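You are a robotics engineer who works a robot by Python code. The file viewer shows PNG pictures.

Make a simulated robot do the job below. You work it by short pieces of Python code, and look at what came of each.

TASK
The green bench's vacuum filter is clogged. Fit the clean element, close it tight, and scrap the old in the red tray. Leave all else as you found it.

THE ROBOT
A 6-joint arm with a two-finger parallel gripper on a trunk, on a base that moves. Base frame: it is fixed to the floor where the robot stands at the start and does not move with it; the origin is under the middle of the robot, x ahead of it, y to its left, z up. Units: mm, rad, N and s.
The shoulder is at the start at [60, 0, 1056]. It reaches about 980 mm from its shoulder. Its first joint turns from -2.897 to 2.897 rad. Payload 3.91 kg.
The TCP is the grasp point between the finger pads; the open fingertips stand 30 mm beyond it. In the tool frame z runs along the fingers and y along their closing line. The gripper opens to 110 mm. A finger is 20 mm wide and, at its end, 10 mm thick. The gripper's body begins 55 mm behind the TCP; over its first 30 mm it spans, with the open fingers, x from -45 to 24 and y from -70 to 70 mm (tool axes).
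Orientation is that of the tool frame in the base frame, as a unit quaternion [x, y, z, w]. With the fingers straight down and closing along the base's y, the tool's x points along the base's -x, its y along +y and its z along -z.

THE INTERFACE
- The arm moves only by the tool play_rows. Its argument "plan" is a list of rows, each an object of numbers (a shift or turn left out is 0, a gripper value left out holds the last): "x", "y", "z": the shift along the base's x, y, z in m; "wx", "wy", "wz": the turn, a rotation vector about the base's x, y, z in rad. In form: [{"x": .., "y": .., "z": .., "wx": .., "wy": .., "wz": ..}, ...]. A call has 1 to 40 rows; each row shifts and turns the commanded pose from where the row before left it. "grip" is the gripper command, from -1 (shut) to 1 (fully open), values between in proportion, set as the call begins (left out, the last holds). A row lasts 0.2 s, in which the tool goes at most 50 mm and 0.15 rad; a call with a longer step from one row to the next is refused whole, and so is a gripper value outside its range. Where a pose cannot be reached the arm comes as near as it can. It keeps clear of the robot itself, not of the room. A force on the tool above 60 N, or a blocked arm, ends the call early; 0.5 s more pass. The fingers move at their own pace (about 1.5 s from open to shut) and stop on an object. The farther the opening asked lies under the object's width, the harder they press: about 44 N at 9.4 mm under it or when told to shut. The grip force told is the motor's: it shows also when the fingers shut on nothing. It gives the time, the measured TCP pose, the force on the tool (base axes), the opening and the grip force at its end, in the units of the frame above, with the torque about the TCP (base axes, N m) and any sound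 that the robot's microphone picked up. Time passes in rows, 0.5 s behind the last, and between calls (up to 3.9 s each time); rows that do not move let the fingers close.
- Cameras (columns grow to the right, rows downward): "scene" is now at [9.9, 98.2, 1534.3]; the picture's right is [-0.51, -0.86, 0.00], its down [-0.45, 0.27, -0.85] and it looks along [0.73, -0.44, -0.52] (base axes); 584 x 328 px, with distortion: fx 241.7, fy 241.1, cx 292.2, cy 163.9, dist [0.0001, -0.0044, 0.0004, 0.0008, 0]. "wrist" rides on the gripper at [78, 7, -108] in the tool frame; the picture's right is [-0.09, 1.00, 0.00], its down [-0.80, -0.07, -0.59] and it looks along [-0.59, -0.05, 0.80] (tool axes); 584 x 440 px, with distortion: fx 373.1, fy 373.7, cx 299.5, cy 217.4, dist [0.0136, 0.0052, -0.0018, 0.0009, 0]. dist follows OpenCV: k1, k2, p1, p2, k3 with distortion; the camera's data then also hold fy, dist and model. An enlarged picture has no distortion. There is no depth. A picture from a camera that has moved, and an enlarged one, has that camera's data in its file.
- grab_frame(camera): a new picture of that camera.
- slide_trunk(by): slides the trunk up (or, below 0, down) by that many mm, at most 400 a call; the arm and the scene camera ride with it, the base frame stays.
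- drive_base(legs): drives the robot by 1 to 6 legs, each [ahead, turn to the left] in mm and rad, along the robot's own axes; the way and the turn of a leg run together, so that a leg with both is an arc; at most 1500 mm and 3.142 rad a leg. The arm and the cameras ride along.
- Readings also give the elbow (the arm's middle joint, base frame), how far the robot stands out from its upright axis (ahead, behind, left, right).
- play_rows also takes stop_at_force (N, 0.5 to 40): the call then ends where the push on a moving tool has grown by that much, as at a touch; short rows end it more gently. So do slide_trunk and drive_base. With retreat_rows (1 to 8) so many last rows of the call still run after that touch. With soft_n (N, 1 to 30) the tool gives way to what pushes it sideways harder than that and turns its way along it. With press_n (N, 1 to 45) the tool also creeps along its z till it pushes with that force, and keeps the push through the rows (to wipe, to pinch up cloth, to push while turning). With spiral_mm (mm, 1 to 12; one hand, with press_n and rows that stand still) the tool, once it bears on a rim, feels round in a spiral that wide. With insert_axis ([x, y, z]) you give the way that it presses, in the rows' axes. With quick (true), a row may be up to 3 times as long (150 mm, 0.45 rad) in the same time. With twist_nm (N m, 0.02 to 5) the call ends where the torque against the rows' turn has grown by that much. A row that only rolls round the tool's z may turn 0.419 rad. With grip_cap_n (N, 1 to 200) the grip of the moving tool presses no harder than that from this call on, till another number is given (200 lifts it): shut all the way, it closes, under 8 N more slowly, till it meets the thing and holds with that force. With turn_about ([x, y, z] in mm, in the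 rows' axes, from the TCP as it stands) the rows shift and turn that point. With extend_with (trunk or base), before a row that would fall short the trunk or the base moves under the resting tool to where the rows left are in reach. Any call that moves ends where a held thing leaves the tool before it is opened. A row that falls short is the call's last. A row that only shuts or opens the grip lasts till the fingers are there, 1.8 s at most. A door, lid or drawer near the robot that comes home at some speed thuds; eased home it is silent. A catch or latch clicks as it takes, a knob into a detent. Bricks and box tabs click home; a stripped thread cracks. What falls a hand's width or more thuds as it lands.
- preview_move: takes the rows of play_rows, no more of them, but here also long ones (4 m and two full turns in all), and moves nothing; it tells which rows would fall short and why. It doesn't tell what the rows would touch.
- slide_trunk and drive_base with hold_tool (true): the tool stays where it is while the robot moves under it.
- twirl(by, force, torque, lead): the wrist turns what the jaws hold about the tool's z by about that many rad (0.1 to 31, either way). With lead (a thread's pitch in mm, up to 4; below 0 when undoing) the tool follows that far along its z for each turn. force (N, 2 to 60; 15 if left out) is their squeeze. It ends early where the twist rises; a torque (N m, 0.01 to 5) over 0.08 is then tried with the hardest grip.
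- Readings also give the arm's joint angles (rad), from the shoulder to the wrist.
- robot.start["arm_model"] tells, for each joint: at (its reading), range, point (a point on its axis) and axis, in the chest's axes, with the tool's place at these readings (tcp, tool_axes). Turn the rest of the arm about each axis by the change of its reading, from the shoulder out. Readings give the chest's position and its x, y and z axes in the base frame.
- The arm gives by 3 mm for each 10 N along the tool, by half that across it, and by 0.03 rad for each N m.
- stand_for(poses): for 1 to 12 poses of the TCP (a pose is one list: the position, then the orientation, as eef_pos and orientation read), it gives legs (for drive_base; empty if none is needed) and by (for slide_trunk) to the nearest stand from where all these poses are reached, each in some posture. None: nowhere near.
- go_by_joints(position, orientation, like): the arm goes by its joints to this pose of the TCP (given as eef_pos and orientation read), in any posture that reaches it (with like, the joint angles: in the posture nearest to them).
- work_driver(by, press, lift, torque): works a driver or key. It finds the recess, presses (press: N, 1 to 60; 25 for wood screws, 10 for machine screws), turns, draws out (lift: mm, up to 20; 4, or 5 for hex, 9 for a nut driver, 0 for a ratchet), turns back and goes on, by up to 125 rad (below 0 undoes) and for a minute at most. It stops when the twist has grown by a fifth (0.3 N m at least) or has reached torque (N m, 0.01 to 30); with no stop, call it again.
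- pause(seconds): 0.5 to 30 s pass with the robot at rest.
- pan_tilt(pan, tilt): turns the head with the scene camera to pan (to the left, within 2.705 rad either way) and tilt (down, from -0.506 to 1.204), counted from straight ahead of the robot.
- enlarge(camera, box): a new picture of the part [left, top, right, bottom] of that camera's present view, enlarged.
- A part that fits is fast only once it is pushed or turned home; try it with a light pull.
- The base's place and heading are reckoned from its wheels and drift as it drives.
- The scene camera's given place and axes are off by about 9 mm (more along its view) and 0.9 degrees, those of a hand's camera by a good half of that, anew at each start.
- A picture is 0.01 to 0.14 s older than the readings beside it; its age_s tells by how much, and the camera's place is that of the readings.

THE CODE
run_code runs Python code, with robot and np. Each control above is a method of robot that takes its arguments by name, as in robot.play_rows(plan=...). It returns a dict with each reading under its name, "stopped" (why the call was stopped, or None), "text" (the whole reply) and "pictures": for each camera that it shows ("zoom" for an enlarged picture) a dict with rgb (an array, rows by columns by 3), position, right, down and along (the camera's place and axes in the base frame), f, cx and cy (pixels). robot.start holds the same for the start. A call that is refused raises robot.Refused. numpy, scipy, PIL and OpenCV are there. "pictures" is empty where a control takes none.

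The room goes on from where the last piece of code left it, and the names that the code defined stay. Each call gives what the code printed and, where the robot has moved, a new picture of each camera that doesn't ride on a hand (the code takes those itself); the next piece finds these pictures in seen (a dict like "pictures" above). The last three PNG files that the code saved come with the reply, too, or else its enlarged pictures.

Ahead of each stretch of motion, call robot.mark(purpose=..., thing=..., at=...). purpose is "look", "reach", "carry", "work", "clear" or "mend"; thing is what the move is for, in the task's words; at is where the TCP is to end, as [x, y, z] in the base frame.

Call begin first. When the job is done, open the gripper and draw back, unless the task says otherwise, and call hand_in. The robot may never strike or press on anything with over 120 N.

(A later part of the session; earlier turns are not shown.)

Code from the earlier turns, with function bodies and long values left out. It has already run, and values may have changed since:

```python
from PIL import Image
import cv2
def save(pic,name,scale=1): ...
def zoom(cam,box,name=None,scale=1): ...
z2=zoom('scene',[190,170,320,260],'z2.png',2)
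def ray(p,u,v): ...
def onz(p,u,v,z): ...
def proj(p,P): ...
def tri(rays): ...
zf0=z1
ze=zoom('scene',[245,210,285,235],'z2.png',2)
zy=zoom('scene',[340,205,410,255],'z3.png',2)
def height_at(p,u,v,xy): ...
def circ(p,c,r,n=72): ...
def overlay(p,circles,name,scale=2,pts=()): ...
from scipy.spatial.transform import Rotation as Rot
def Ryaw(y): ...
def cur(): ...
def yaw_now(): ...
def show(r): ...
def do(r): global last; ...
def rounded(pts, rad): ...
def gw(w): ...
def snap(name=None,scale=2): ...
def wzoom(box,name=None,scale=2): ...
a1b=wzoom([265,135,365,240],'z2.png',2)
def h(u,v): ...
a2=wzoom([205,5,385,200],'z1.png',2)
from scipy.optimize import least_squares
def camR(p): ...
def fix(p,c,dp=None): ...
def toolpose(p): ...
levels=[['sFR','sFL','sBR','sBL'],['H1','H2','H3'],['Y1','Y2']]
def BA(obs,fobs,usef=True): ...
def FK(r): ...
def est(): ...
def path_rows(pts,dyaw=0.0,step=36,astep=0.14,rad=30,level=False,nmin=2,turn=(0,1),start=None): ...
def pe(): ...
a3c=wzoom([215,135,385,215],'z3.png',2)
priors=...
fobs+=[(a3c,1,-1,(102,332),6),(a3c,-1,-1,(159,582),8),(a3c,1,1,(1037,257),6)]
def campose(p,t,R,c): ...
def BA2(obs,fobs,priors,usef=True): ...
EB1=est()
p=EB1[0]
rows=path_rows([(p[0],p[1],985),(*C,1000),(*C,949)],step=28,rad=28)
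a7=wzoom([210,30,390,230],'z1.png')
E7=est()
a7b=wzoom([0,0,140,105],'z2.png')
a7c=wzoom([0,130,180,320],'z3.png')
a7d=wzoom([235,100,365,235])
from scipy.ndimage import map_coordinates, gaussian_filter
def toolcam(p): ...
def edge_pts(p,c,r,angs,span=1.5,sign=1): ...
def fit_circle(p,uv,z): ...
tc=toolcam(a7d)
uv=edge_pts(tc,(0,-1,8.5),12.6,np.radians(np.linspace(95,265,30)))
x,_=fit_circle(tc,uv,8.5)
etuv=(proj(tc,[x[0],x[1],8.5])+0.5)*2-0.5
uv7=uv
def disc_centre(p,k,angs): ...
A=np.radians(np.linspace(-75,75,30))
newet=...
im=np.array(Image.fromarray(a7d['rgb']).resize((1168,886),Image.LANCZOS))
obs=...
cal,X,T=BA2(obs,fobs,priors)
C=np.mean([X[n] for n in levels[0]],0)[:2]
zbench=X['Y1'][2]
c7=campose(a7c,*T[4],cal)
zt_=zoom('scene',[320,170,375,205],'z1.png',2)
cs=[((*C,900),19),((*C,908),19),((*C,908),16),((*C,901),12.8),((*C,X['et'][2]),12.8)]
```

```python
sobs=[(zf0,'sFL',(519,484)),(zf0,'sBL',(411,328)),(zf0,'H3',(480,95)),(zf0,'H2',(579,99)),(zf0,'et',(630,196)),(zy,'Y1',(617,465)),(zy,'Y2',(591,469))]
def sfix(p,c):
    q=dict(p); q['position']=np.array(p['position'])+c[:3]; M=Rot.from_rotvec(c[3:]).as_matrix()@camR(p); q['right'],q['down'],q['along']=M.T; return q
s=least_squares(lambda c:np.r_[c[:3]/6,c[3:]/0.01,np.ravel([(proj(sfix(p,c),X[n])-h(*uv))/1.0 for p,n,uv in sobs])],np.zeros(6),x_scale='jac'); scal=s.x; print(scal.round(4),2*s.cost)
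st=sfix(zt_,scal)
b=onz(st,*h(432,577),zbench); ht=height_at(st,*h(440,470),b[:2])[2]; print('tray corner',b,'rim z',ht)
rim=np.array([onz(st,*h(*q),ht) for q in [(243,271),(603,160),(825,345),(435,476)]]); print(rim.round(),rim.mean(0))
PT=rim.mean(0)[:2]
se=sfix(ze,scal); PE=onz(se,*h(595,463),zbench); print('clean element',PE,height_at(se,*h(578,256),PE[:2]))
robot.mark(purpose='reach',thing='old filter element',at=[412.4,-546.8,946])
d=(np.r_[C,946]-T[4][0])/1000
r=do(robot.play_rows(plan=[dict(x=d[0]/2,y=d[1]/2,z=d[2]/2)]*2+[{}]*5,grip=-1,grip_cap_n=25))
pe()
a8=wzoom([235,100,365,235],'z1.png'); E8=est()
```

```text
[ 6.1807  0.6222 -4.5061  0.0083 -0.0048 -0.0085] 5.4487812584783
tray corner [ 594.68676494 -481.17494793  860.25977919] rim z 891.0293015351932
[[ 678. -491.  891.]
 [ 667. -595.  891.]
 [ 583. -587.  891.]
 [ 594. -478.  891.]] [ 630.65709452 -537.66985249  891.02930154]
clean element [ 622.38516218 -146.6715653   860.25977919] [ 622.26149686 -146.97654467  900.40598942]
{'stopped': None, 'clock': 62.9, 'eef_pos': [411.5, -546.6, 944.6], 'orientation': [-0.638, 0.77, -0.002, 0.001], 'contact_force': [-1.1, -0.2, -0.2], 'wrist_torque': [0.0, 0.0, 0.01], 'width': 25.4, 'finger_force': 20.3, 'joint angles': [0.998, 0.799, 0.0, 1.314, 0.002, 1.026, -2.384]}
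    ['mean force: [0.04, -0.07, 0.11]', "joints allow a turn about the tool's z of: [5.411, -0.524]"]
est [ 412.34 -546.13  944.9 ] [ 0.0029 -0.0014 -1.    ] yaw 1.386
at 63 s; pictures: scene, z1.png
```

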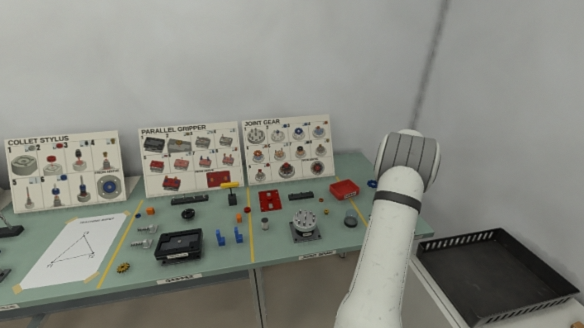

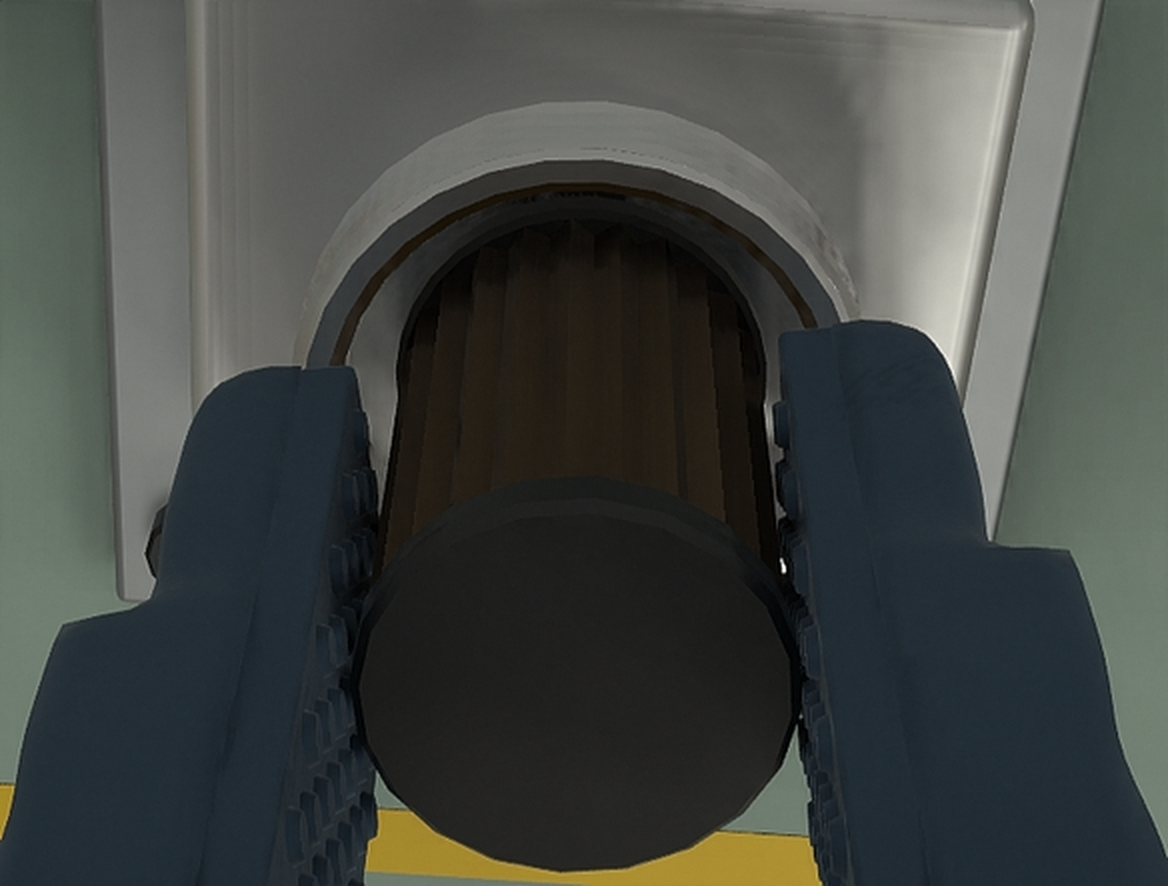

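```python
robot.mark(purpose='work',thing='old filter element (pull off its seat)',at=[412.4,-546.8,985])
r=do(robot.play_rows(plan=[dict(z=0.0015)]))
a9=wzoom([235,100,365,235],'z2.png'); pe()
r=do(robot.play_rows(plan=[dict(z=0.002),dict(z=0.003),dict(z=0.004)]+[dict(z=0.005)]*6,stop_at_force=25))
pe()
v10=snap('w1.png'); a10=wzoom([225,50,375,235],'z1.png'); E10=est()
```

```text
{'stopped': None, 'clock': 63.3, 'eef_pos': [411.6, -546.7, 944.5], 'orientation': [-0.638, 0.77, 0.0, 0.0], 'contact_force': [-3.3, 1.5, -3.9], 'wrist_torque': [0.04, 0.07, -0.04], 'width': 24.8, 'finger_force': 25.4, 'joint angles': [0.998, 0.799, 0.0, 1.311, 0.0, 1.03, -2.382]}
    ["joints allow a turn about the tool's z of: [5.411, -0.524]"]
est [ 412.35 -546.35  945.14] [ 0.     -0.0003 -1.    ] yaw 1.384
{'stopped': None, 'clock': 65.6, 'eef_pos': [411.1, -548.9, 985.1], 'orientation': [-0.638, 0.77, -0.003, 0.001], 'contact_force': [-0.6, -0.7, -0.2], 'wrist_torque': [0.0, 0.0, -0.01], 'width': 24.8, 'finger_force': 25.1, 'joint angles': [1.002, 0.757, 0.0, 1.272, 0.003, 1.108, -2.386]}
    ["joints allow a turn about the tool's z of: [5.411, -0.524]", 'heard: pop']
est [ 411.88 -548.56  985.5 ] [ 0.0051 -0.0023 -1.    ] yaw 1.384
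at 66 s; pictures: scene, z2.png, w1.png, z1.png
```

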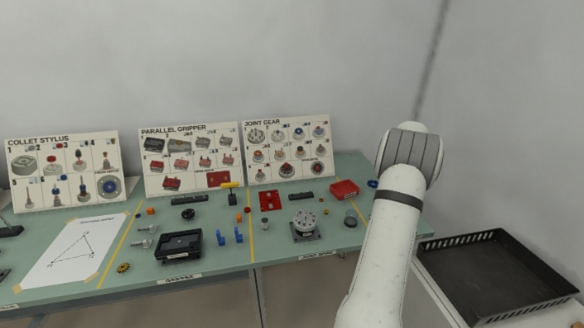

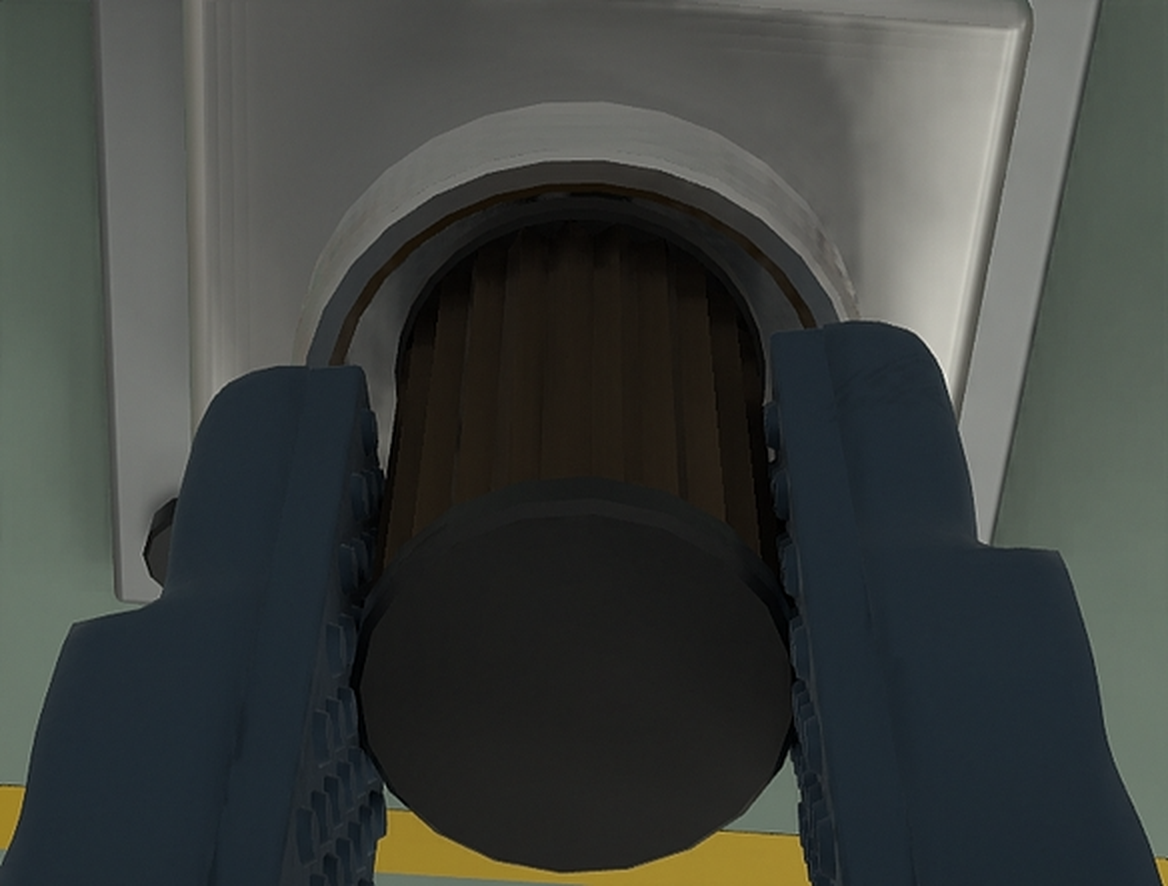

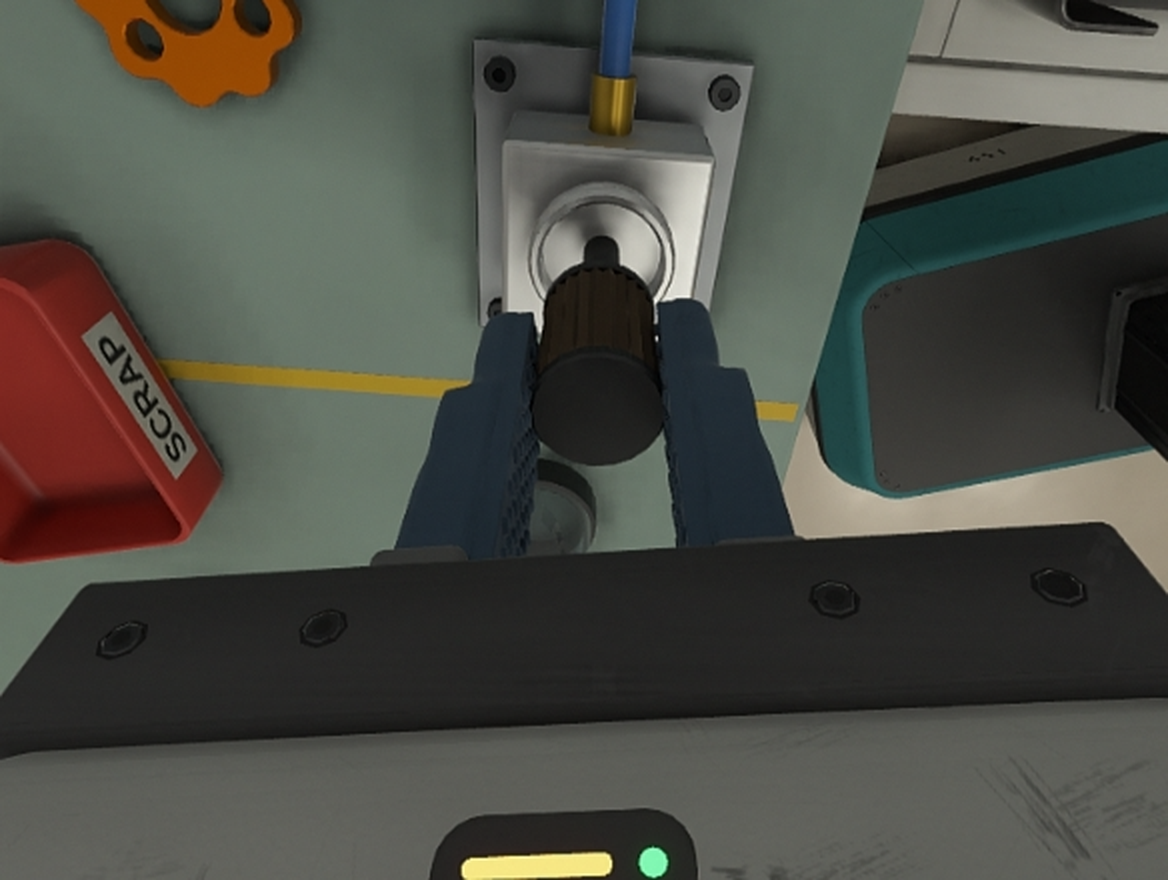

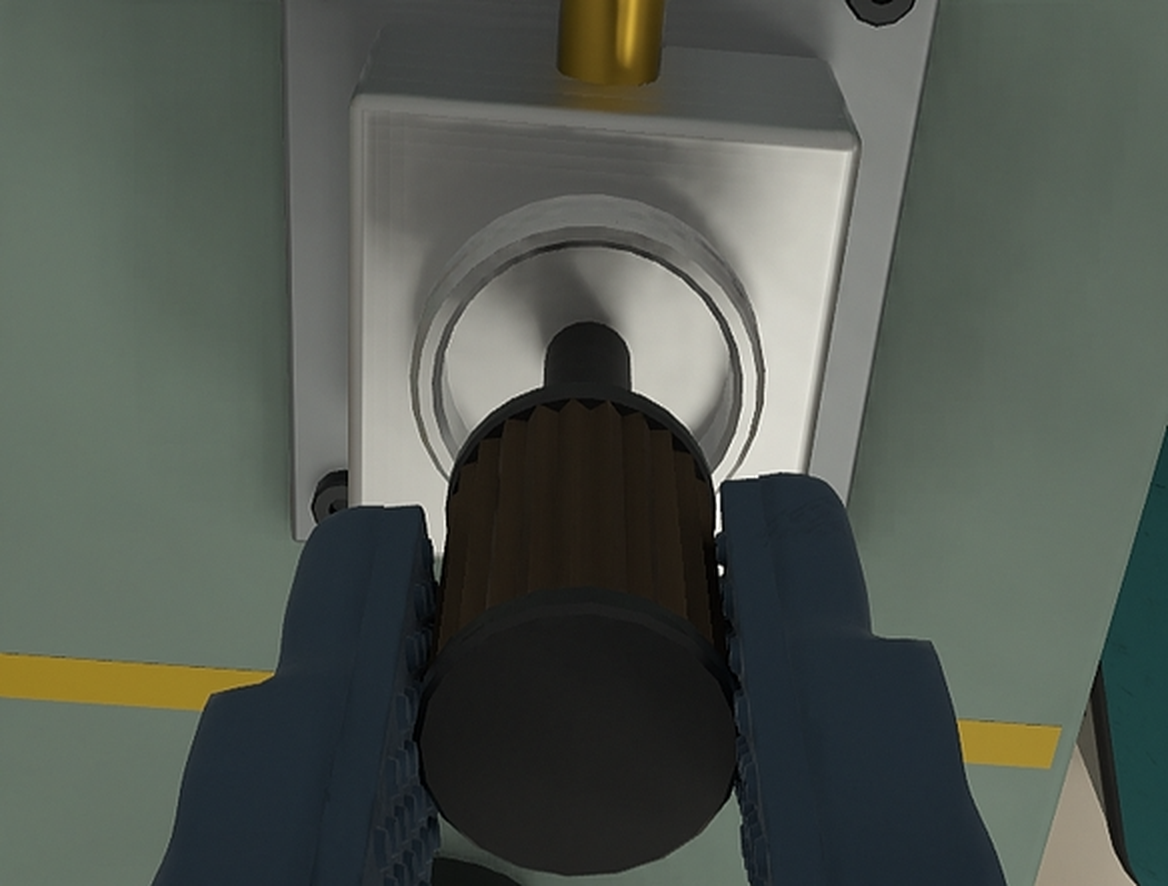

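```python
a10a=wzoom([215,10,395,190])
PT=np.array([631.,-536.]); p=E10[0]
robot.mark(purpose='carry',thing='old filter element',at=[*PT,908])
rows=path_rows([(p[0]+4,p[1],997),(*PT,975),(*PT,914)],step=32,rad=35)
print((p+np.cumsum([[q['x'],q['y'],q['z']] for q in rows],0)*1000).round())
r=do(robot.play_rows(plan=rows))
if not r['stopped']:
    r=do(robot.play_rows(plan=[dict(z=-0.0015)]*8,stop_at_force=3))
pe()
v11=snap('w1.png')
zs=zoom('scene',[365,200,405,230],'z1.png',2)
```

```text
[[ 417. -548.  991.]
 [ 436. -547.  994.]
 [ 466. -546.  992.]
 [ 497. -544.  989.]
 [ 529. -542.  985.]
 [ 560. -540.  982.]
 [ 592. -538.  979.]
 [ 621. -537.  969.]
 [ 631. -536.  942.]
 [ 631. -536.  922.]
 [ 631. -536.  914.]]
{'stopped': None, 'clock': 67.7, 'eef_pos': [604.4, -534.8, 972.0], 'orientation': [-0.638, 0.77, -0.003, 0.001], 'contact_force': [-0.3, 0.6, -0.1], 'wrist_torque': [0.01, 0.04, -0.01], 'width': 24.3, 'finger_force': 25.3, 'joint angles': [0.778, 1.361, 0.0, 0.108, 0.002, 1.667, -2.161]}
    ['out of reach, approached as far as the arm can: row 8 (row 8: the arm is stretched; short by 19.0 mm and 0.0 rad)', "joints allow a turn about the tool's z of: [5.061, -0.698]"]
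{'stopped': None, 'clock': 69.7, 'eef_pos': [604.3, -535.2, 960.3], 'orientation': [-0.638, 0.77, -0.003, 0.001], 'contact_force': [0.2, 0.6, -0.1], 'wrist_torque': [-0.01, 0.02, 0.02], 'width': 24.3, 'finger_force': 25.4, 'joint angles': [0.778, 1.244, 0.0, 0.382, 0.002, 1.511, -2.162]}
    ["joints allow a turn about the tool's z of: [5.061, -0.698]"]
est [ 604.53 -535.13  960.89] [ 0.0042 -0.0019 -1.    ] yaw 1.384
at 70 s; pictures: scene, w1.png, z1.png
```

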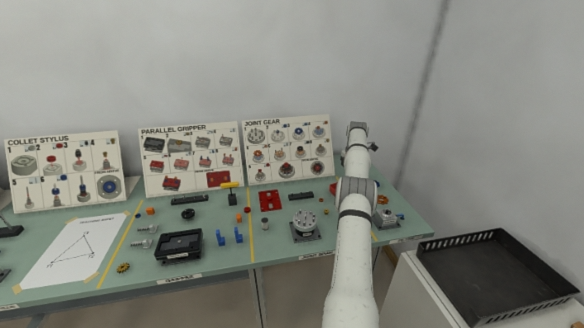

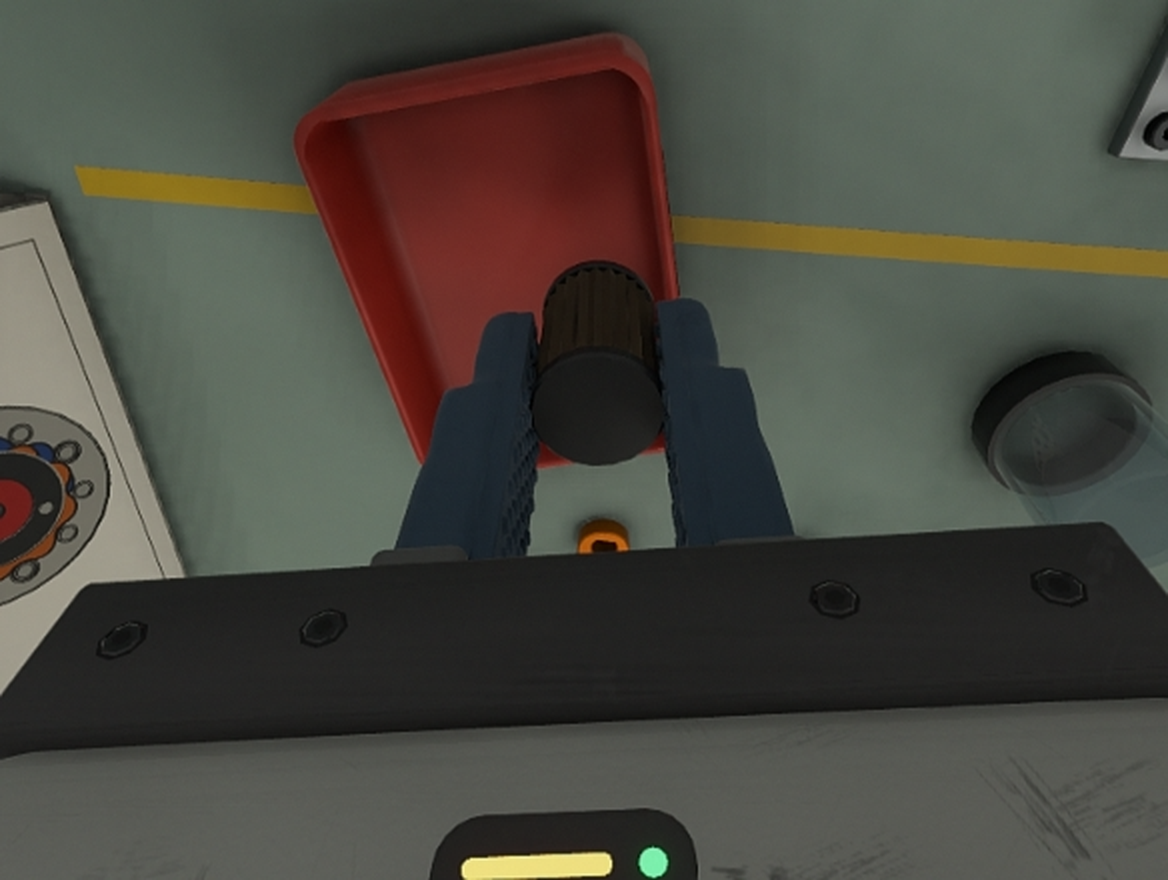

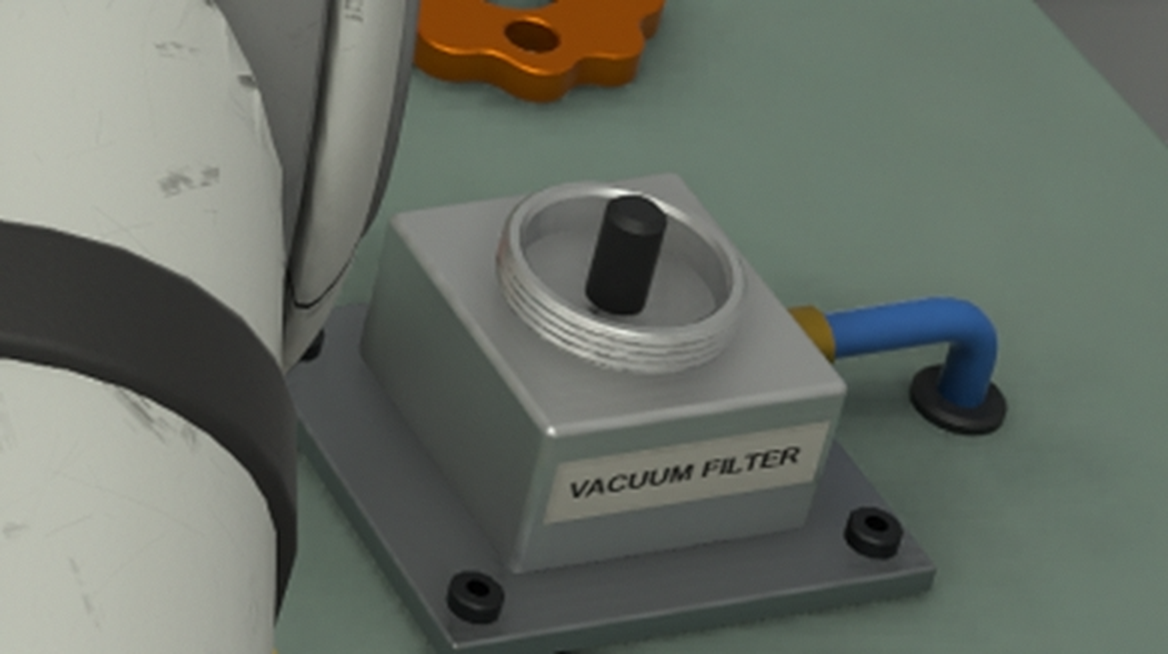

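```python
E11=est(); c11=campose(v11,*E11,cal)
for n,q in dict(backR=(310,150),back=(430,425),frontR=(640,90),front=(664,290),left=(560,462),right=(480,95)).items(): print(n,onz(c11,*h(*q),891).round(1))
ss=sfix(zs,scal); print('spigot top',height_at(ss,*h(636,210),C), 'base',height_at(ss,*h(616,295),C), 'neck top', height_at(ss,*h(626,260),C))
PT=np.array([626.,-511.]); p=E11[0]
rows=path_rows([(*PT,948),(*PT,913)],step=20,rad=14)
print((p+np.cumsum([[q['x'],q['y'],q['z']] for q in rows],0)*1000).round())
print(robot.preview_move(plan=rows+[dict(z=-0.008),dict(z=0.04)])['text'])
```

```text
backR [ 662.4 -582.6  891. ]
back [ 666.9 -501.6  891. ]
frontR [ 584.3 -574.5  891. ]
front [ 589.8 -525.6  891. ]
left [ 633.6 -477.9  891. ]
right [ 619.4 -583.2  891. ]
spigot top [ 412.32908859 -546.8797812   918.77984578] base [ 412.08258399 -547.0307329   899.64929535] neck top [ 411.95647234 -547.10785971  907.68720869]
[[ 608. -532.  959.]
 [ 614. -524.  955.]
 [ 624. -513.  946.]
 [ 626. -511.  929.]
 [ 626. -511.  918.]
 [ 626. -511.  913.]]
every row is in reach
at 70 s; pictures: scene
```

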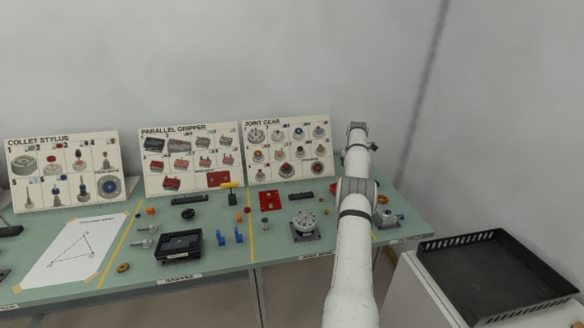

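```python
def ok(r): return not r['stopped'] and 'out of reach' not in r['text']
PT=np.array([627.,-511.])
robot.mark(purpose='carry',thing='old filter element',at=[*PT,908])
rows=path_rows([(*PT,948),(*PT,913)],step=20,rad=14)
t=robot.preview_move(plan=rows)['text']; print(t); assert 'every row' in t
r=do(robot.play_rows(plan=rows))
if ok(r):
    r=do(robot.play_rows(plan=[dict(z=-0.0015)]*8,stop_at_force=3))
pe()
v12=snap('w1.png')
```

```text
every row is in reach
{'stopped': None, 'clock': 71.3, 'eef_pos': [625.7, -513.1, 912.9], 'orientation': [-0.638, 0.77, -0.003, 0.0], 'contact_force': [1.1, 1.1, 0.6], 'wrist_torque': [0.0, -0.04, -0.01], 'width': 24.3, 'finger_force': 24.1, 'joint angles': [0.737, 1.255, 0.0, 0.489, 0.002, 1.395, -2.121]}
    ["joints allow a turn about the tool's z of: [5.061, -0.873]"]
{'stopped': "stopped in row 5: the force on the tool changed by as much as was asked; the commanded pose now lies on the row's line, as far along as the tool got", 'clock': 72.9, 'eef_pos': [625.7, -512.5, 907.2], 'orientation': [-0.638, 0.77, -0.003, 0.001], 'contact_force': [0.7, -1.0, 1.5], 'wrist_torque': [-0.02, 0.02, 0.02], 'width': 24.3, 'finger_force': 24.4, 'joint angles': [0.737, 1.251, 0.0, 0.51, 0.002, 1.375, -2.121]}
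    ["joints allow a turn about the tool's z of: [5.061, -0.873]", "stopped in row 5: the force on the tool changed by as much as was asked; the commanded pose now lies on the row's line, as far along as the tool got"]
est [ 625.83 -511.62  907.67] [ 0.0048 -0.0027 -1.    ] yaw 1.384
at 73 s; pictures: scene, w1.png
```

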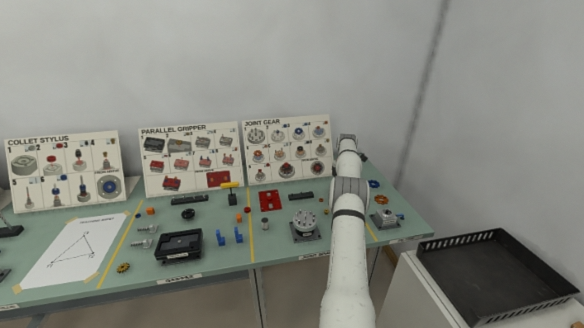

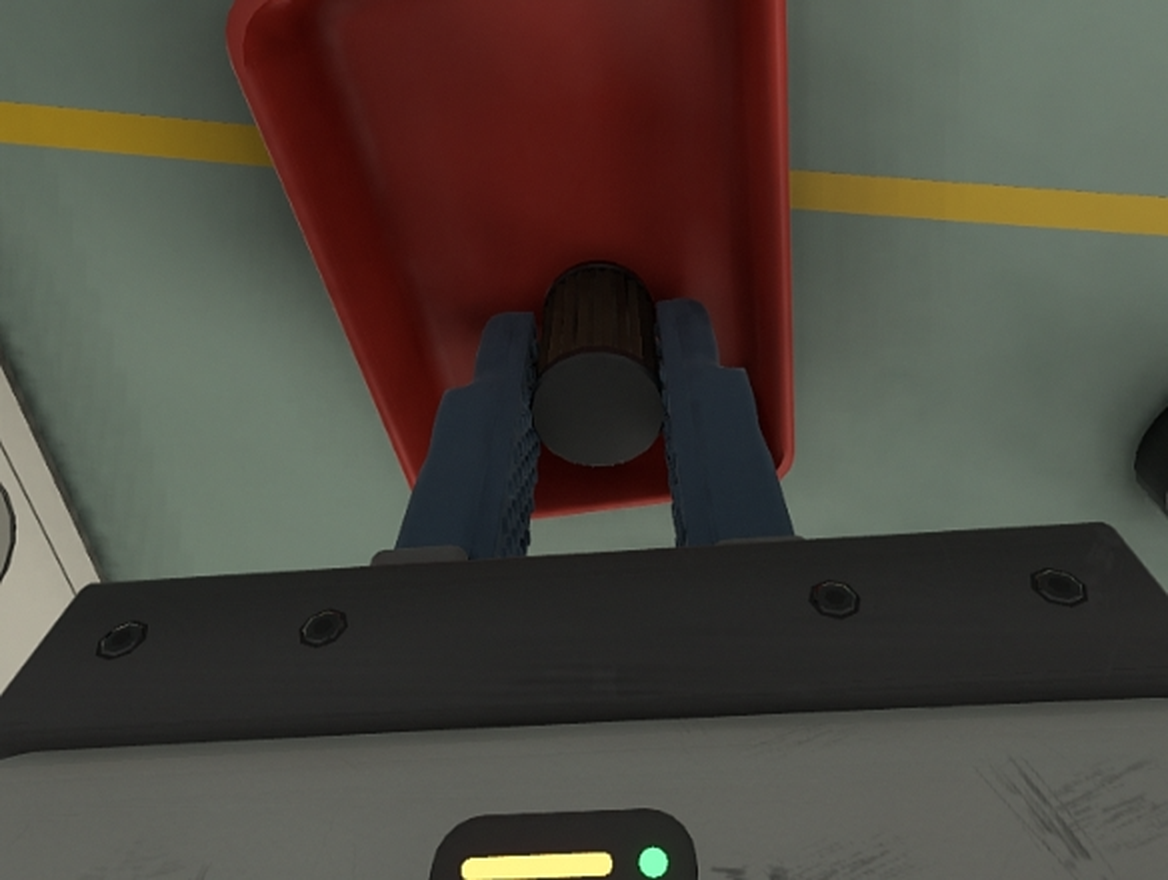

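```python
def addtilt(rows,zt,a=0,b=None):
    w=np.cross(np.r_[zt,-1.],[0,0,-1]); sel=rows[a:b]
    for q in sel: q['wx']=q.get('wx',0)+w[0]/len(sel); q['wy']=q.get('wy',0)+w[1]/len(sel)
    return rows
def trace(p,rows): print((p+np.cumsum([[q.get('x',0),q.get('y',0),q.get('z',0)] for q in rows],0)*1000).round().tolist())
p=est()[0]
rows=path_rows([(p[0],p[1],958),(621,-400,990),(622,-220,990),(622.3,-147,955)],step=38,rad=22)
addtilt(rows,(0.004,-0.002),3,None); trace(p,rows)
t=robot.preview_move(plan=rows)['text']; print(t); assert 'every row' in t
robot.mark(purpose='clear',thing='old filter element',at=[p[0],p[1],955])
r=do(robot.play_rows(plan=[{}],grip=gw(37)))
robot.mark(purpose='reach',thing='clean filter element',at=[622.3,-147,905])
r=do(robot.play_rows(plan=rows))
pe(); E13=est()
v13=snap('w1.png'); a13=wzoom([245,70,355,190],'z1.png')
zz=zoom('scene',[320,170,375,205],'z2.png',2)
```

```text
[[626.0, -512.0, 917.0], [626.0, -512.0, 939.0], [625.0, -492.0, 964.0], [623.0, -457.0, 974.0], [622.0, -422.0, 984.0], [621.0, -386.0, 990.0], [621.0, -350.0, 990.0], [621.0, -314.0, 990.0], [622.0, -278.0, 990.0], [622.0, -241.0, 990.0], [622.0, -206.0, 983.0], [622.0, -175.0, 969.0], [622.0, -156.0, 959.0], [622.0, -147.0, 955.0]]
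every row is in reach
{'stopped': None, 'clock': 73.4, 'eef_pos': [625.8, -512.5, 906.7], 'orientation': [-0.638, 0.77, -0.003, 0.0], 'contact_force': [0.4, -0.2, -0.5], 'wrist_torque': [-0.01, 0.02, 0.03], 'width': 36.5, 'finger_force': 0.2, 'joint angles': [0.737, 1.251, 0.0, 0.508, 0.0, 1.377, -2.121]}
    ['mean force: [-0.09, -0.28, 0.75]', "joints allow a turn about the tool's z of: [5.061, -0.873]"]
{'stopped': None, 'clock': 76.7, 'eef_pos': [622.1, -146.9, 955.8], 'orientation': [-0.638, 0.77, 0.0, -0.001], 'contact_force': [-0.7, 0.7, 1.2], 'wrist_torque': [0.0, -0.02, 0.01], 'width': 36.5, 'finger_force': 0.1, 'joint angles': [0.255, 0.63, 0.0, 1.599, -0.003, 0.915, -1.637]}
    ["joints allow a turn about the tool's z of: [4.538, -1.222]"]
est [ 622.99 -146.67  955.98] [-0.003  -0.0014 -1.    ] yaw 1.382
at 77 s; pictures: scene, w1.png, z1.png, z2.png
```

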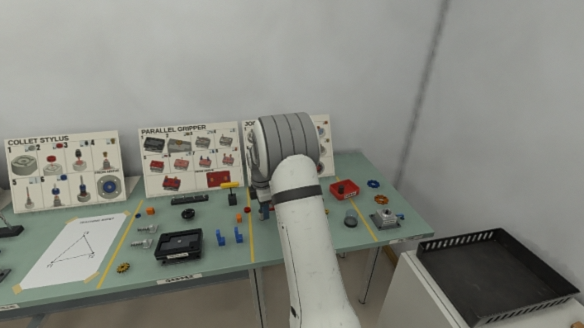

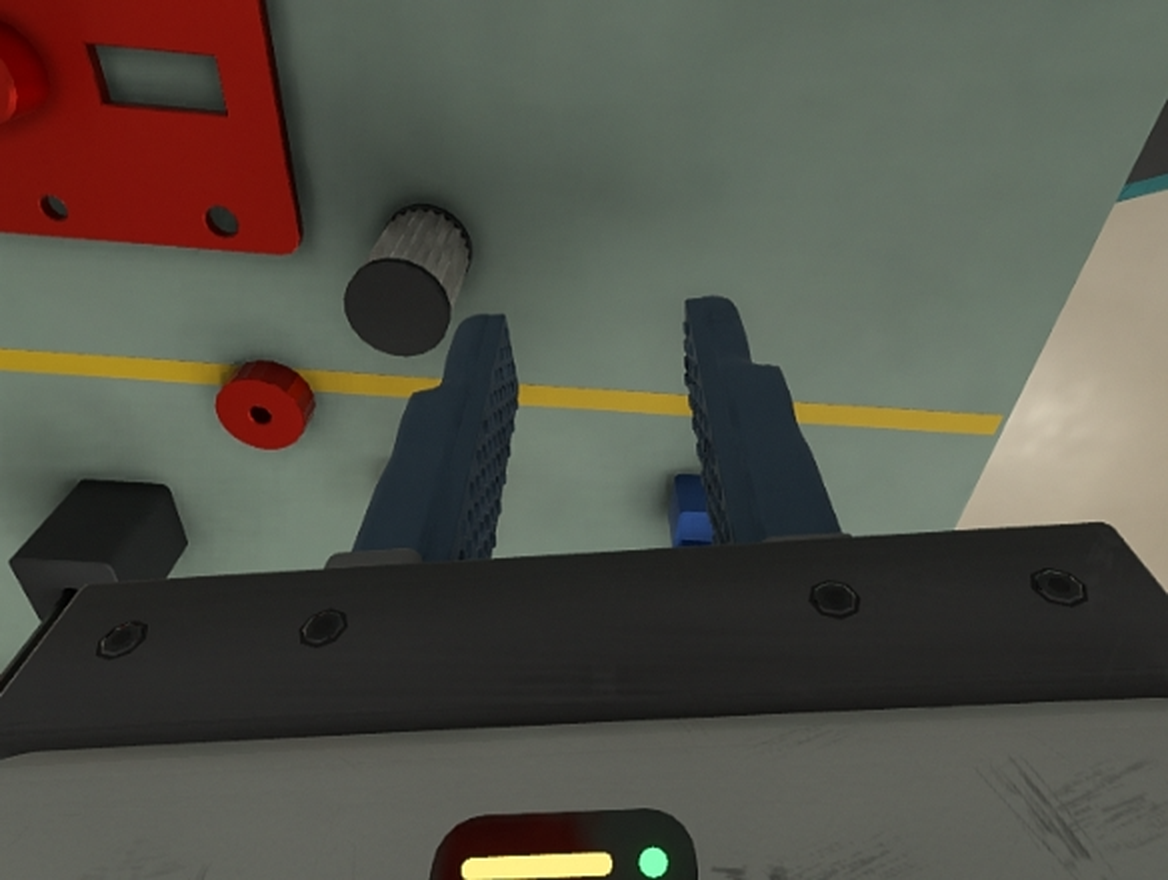

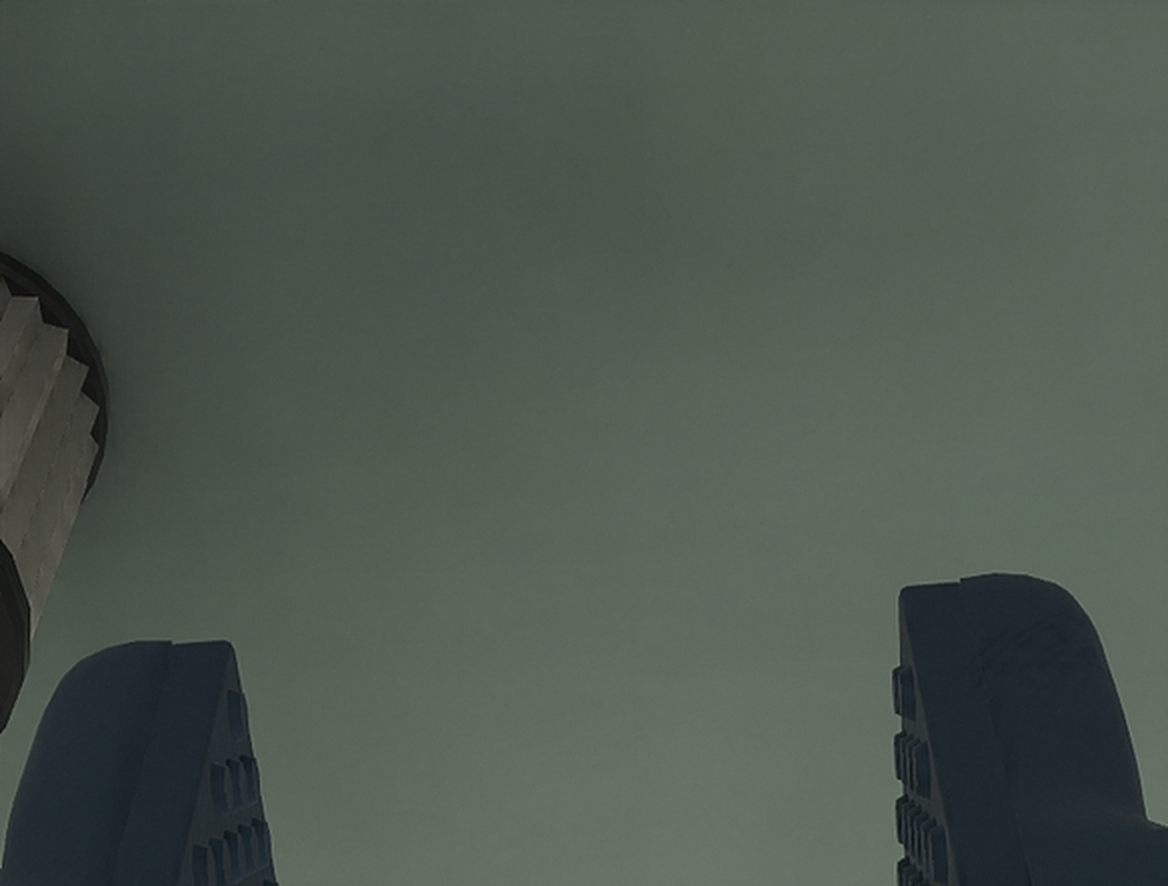

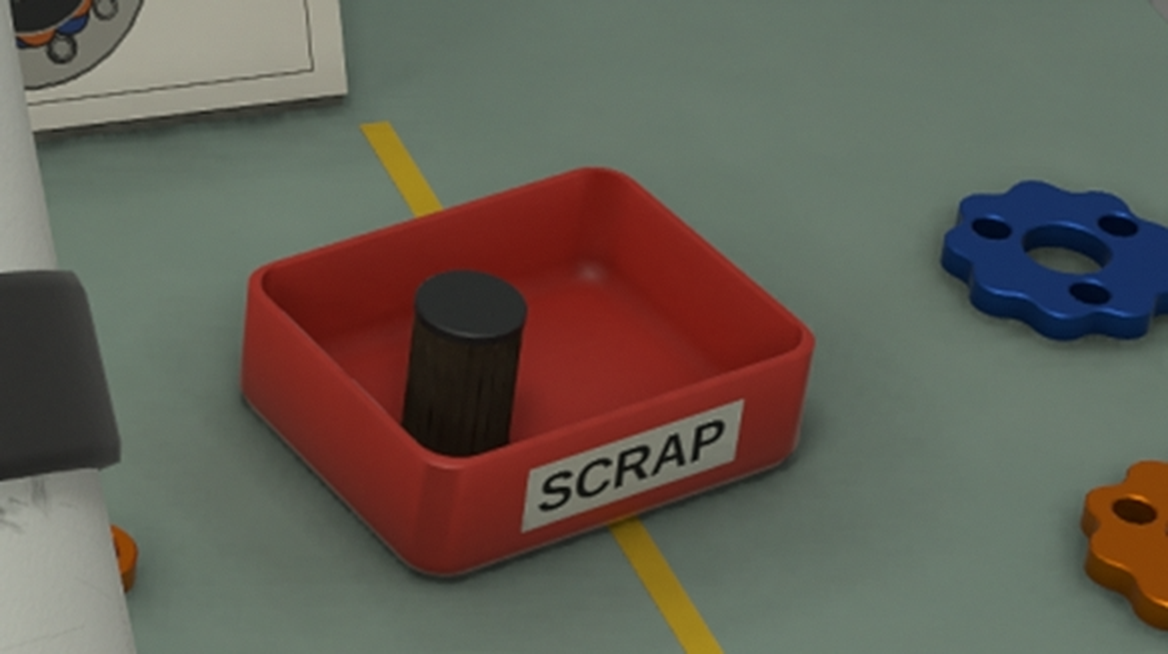

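```python
zz=zoom('scene',[190,170,320,260],'z2.png',2)
zz2=zoom('scene',[245,200,285,235],'z3.png',2)
a13=wzoom([150,90,270,190],'z1.png')
c13=campose(v13,*E13,cal)
print(onz(c13,*h(428,245),zbench),onz(c13,*h(398,307),zbench+40))
print('red knob',onz(c13,*h(260,414),zbench+10),onz(sfix(z2,scal),*h(527,282),zbench+10))
print('plate hole',onz(c13,*h(221,220),zbench+4),onz(sfix(z2,scal),*h(637,274),zbench+4))
```

```text
[ 671.55464636 -156.99213304  860.25977919] [ 671.49213599 -157.13139218  900.25977919]
red knob [ 742.69872138 -122.35458623  870.25977919] [ 745.41799244 -125.23970725  870.25977919]
plate hole [ 722.72842295 -180.26881503  864.25977919] [ 725.3316858  -182.57579824  864.25977919]
at 77 s; pictures: z2.png, z3.png, z1.png
```

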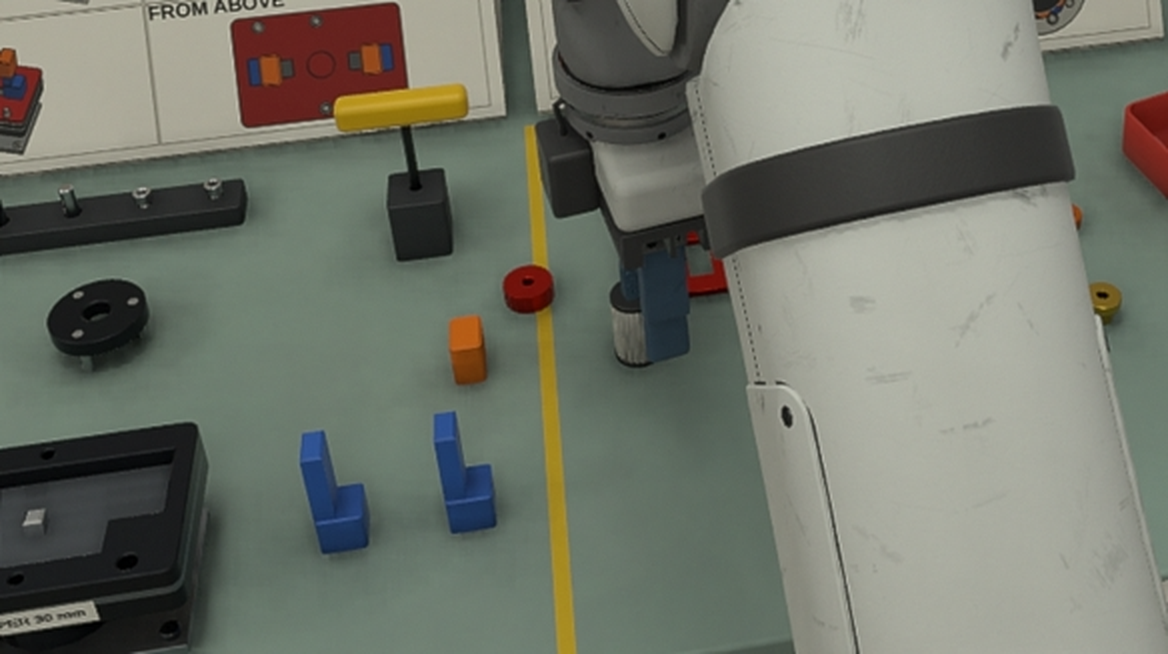

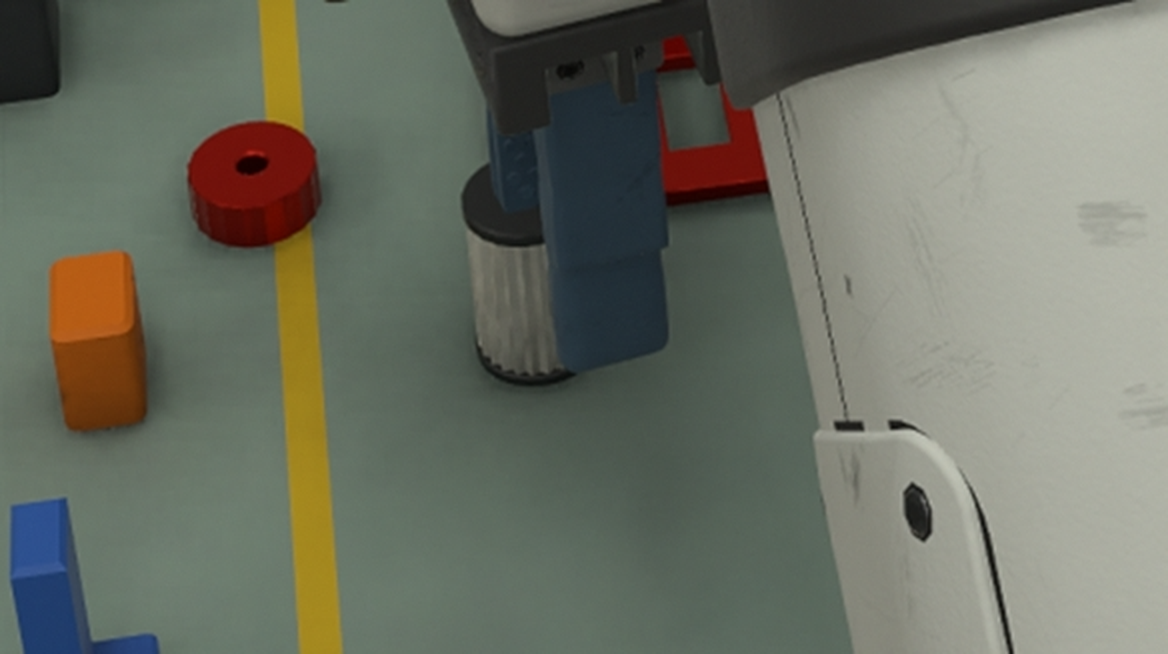

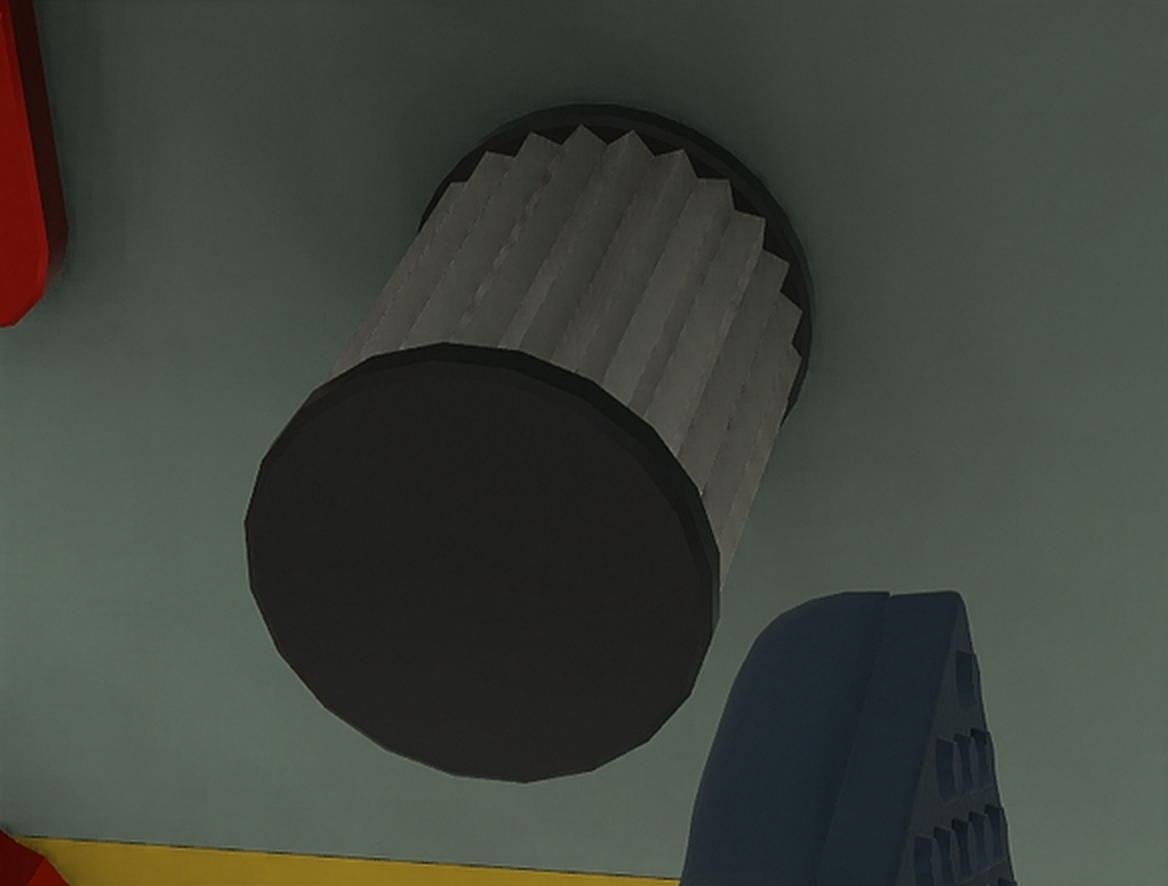

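```python
ca=campose(a13,*E13,cal)
ang0=np.arctan2(-157-ca['position'][1],671.5-ca['position'][0])
uv=edge_pts(ca,(671.5,-157.1,900.3),12.9,ang0+np.radians(np.linspace(-80,80,30)))
uvb=edge_pts(ca,(671.5,-157.1,860.3),12.9,ang0+np.pi+np.radians(np.linspace(-70,70,30)))
for dz in (-1,0,1,2): print(dz,fit_circle(ca,uv,900.3+dz),fit_circle(ca,uvb,860.3+dz))
s2=sfix(z2,scal); b=onz(s2,*h(423,245),zbench); print('key block',b); top=height_at(s2,*h(402,100),b[:2]); print(top, onz(s2,*h(467,97),top[2]))
```

```text
-1 (array([ 672.60804636, -155.63065276,   12.9683658 ]), 0.04980634916937454) (array([ 672.10953463, -156.01051515,   12.77834382]), 0.029460611188279806)
0 (array([ 672.18321695, -156.03563523,   12.89147597]), 0.04952884324486195) (array([ 671.76824684, -156.33640048,   12.71660186]), 0.029360215646486054)
1 (array([ 671.75838764, -156.44061739,   12.81458557]), 0.04923123105267102) (array([ 671.42696065, -156.6622837 ,   12.65486224]), 0.029259615047424248)
2 (array([ 671.33355844, -156.84559925,   12.7376946 ]), 0.048929761037062036) (array([ 671.08567607, -156.98816477,   12.59312498]), 0.029158806150053174)
key block [818.28091045 -89.50395737 860.25977919]
[817.68565697 -92.00443752 963.31326967] [ 801.25876949 -123.41190314  963.31326967]
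at 77 s; pictures: none, as the robot has not moved
```

```python
PE=np.array([672.0,-156.2]); p=E13[0]
rows=path_rows([(*PE,948),(*PE,905)],step=20,rad=16); trace(p,rows)
t=robot.preview_move(plan=rows)['text']; print(t); assert 'every row' in t
robot.mark(purpose='reach',thing='clean filter element',at=[*PE,905])
r=do(robot.play_rows(plan=rows,grip=gw(52)))
pe(); E14=est()
v14=snap('w1.png'); a14=wzoom([235,100,365,235],'z1.png')
def elem_in_tool(p,zt,c=(0,0)):
    tc=toolcam(p)
    for it in range(2):
        uv=edge_pts(tc,(*c,zt),12.9,np.radians(np.linspace(125,235,24)),span=2.0 if it==0 else 0.8); x,e=fit_circle(tc,uv,zt); c=x[:2]
    P=np.array([onz(tc,u,v,zt)[:2] for u,v in uv])
    y=least_squares(lambda q:np.linalg.norm(P-q,axis=1)-12.9,x[:2],loss='soft_l1',f_scale=0.1).x
    return x.round(2),round(e,3),y.round(2)
print('new',elem_in_tool(a14,E14[0][2]-900.3)); print('old',elem_in_tool(a8,4.3))
```

```text
[[628.0, -148.0, 955.0], [639.0, -150.0, 953.0], [657.0, -153.0, 951.0], [671.0, -156.0, 940.0], [672.0, -156.0, 922.0], [672.0, -156.0, 910.0], [672.0, -156.0, 905.0]]
every row is in reach
{'stopped': None, 'clock': 78.6, 'eef_pos': [672.4, -156.7, 904.0], 'orientation': [-0.638, 0.77, 0.0, -0.001], 'contact_force': [-0.1, 0.4, 0.0], 'wrist_torque': [0.01, 0.0, 0.02], 'width': 52.4, 'finger_force': 0.2, 'joint angles': [0.251, 0.81, 0.0, 1.412, -0.003, 0.922, -1.634]}
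    ["joints allow a turn about the tool's z of: [4.538, -1.222]"]
est [ 672.72 -156.77  905.09] [-0.0029 -0.0011 -1.    ] yaw 1.383
new (array([-0.63,  0.48, 13.19]), 0.049, array([-0.97,  0.48]))
old (array([ 0.73,  0.04, 12.9 ]), 0.038, array([0.73, 0.04]))
at 79 s; pictures: scene, w1.png, z1.png
```

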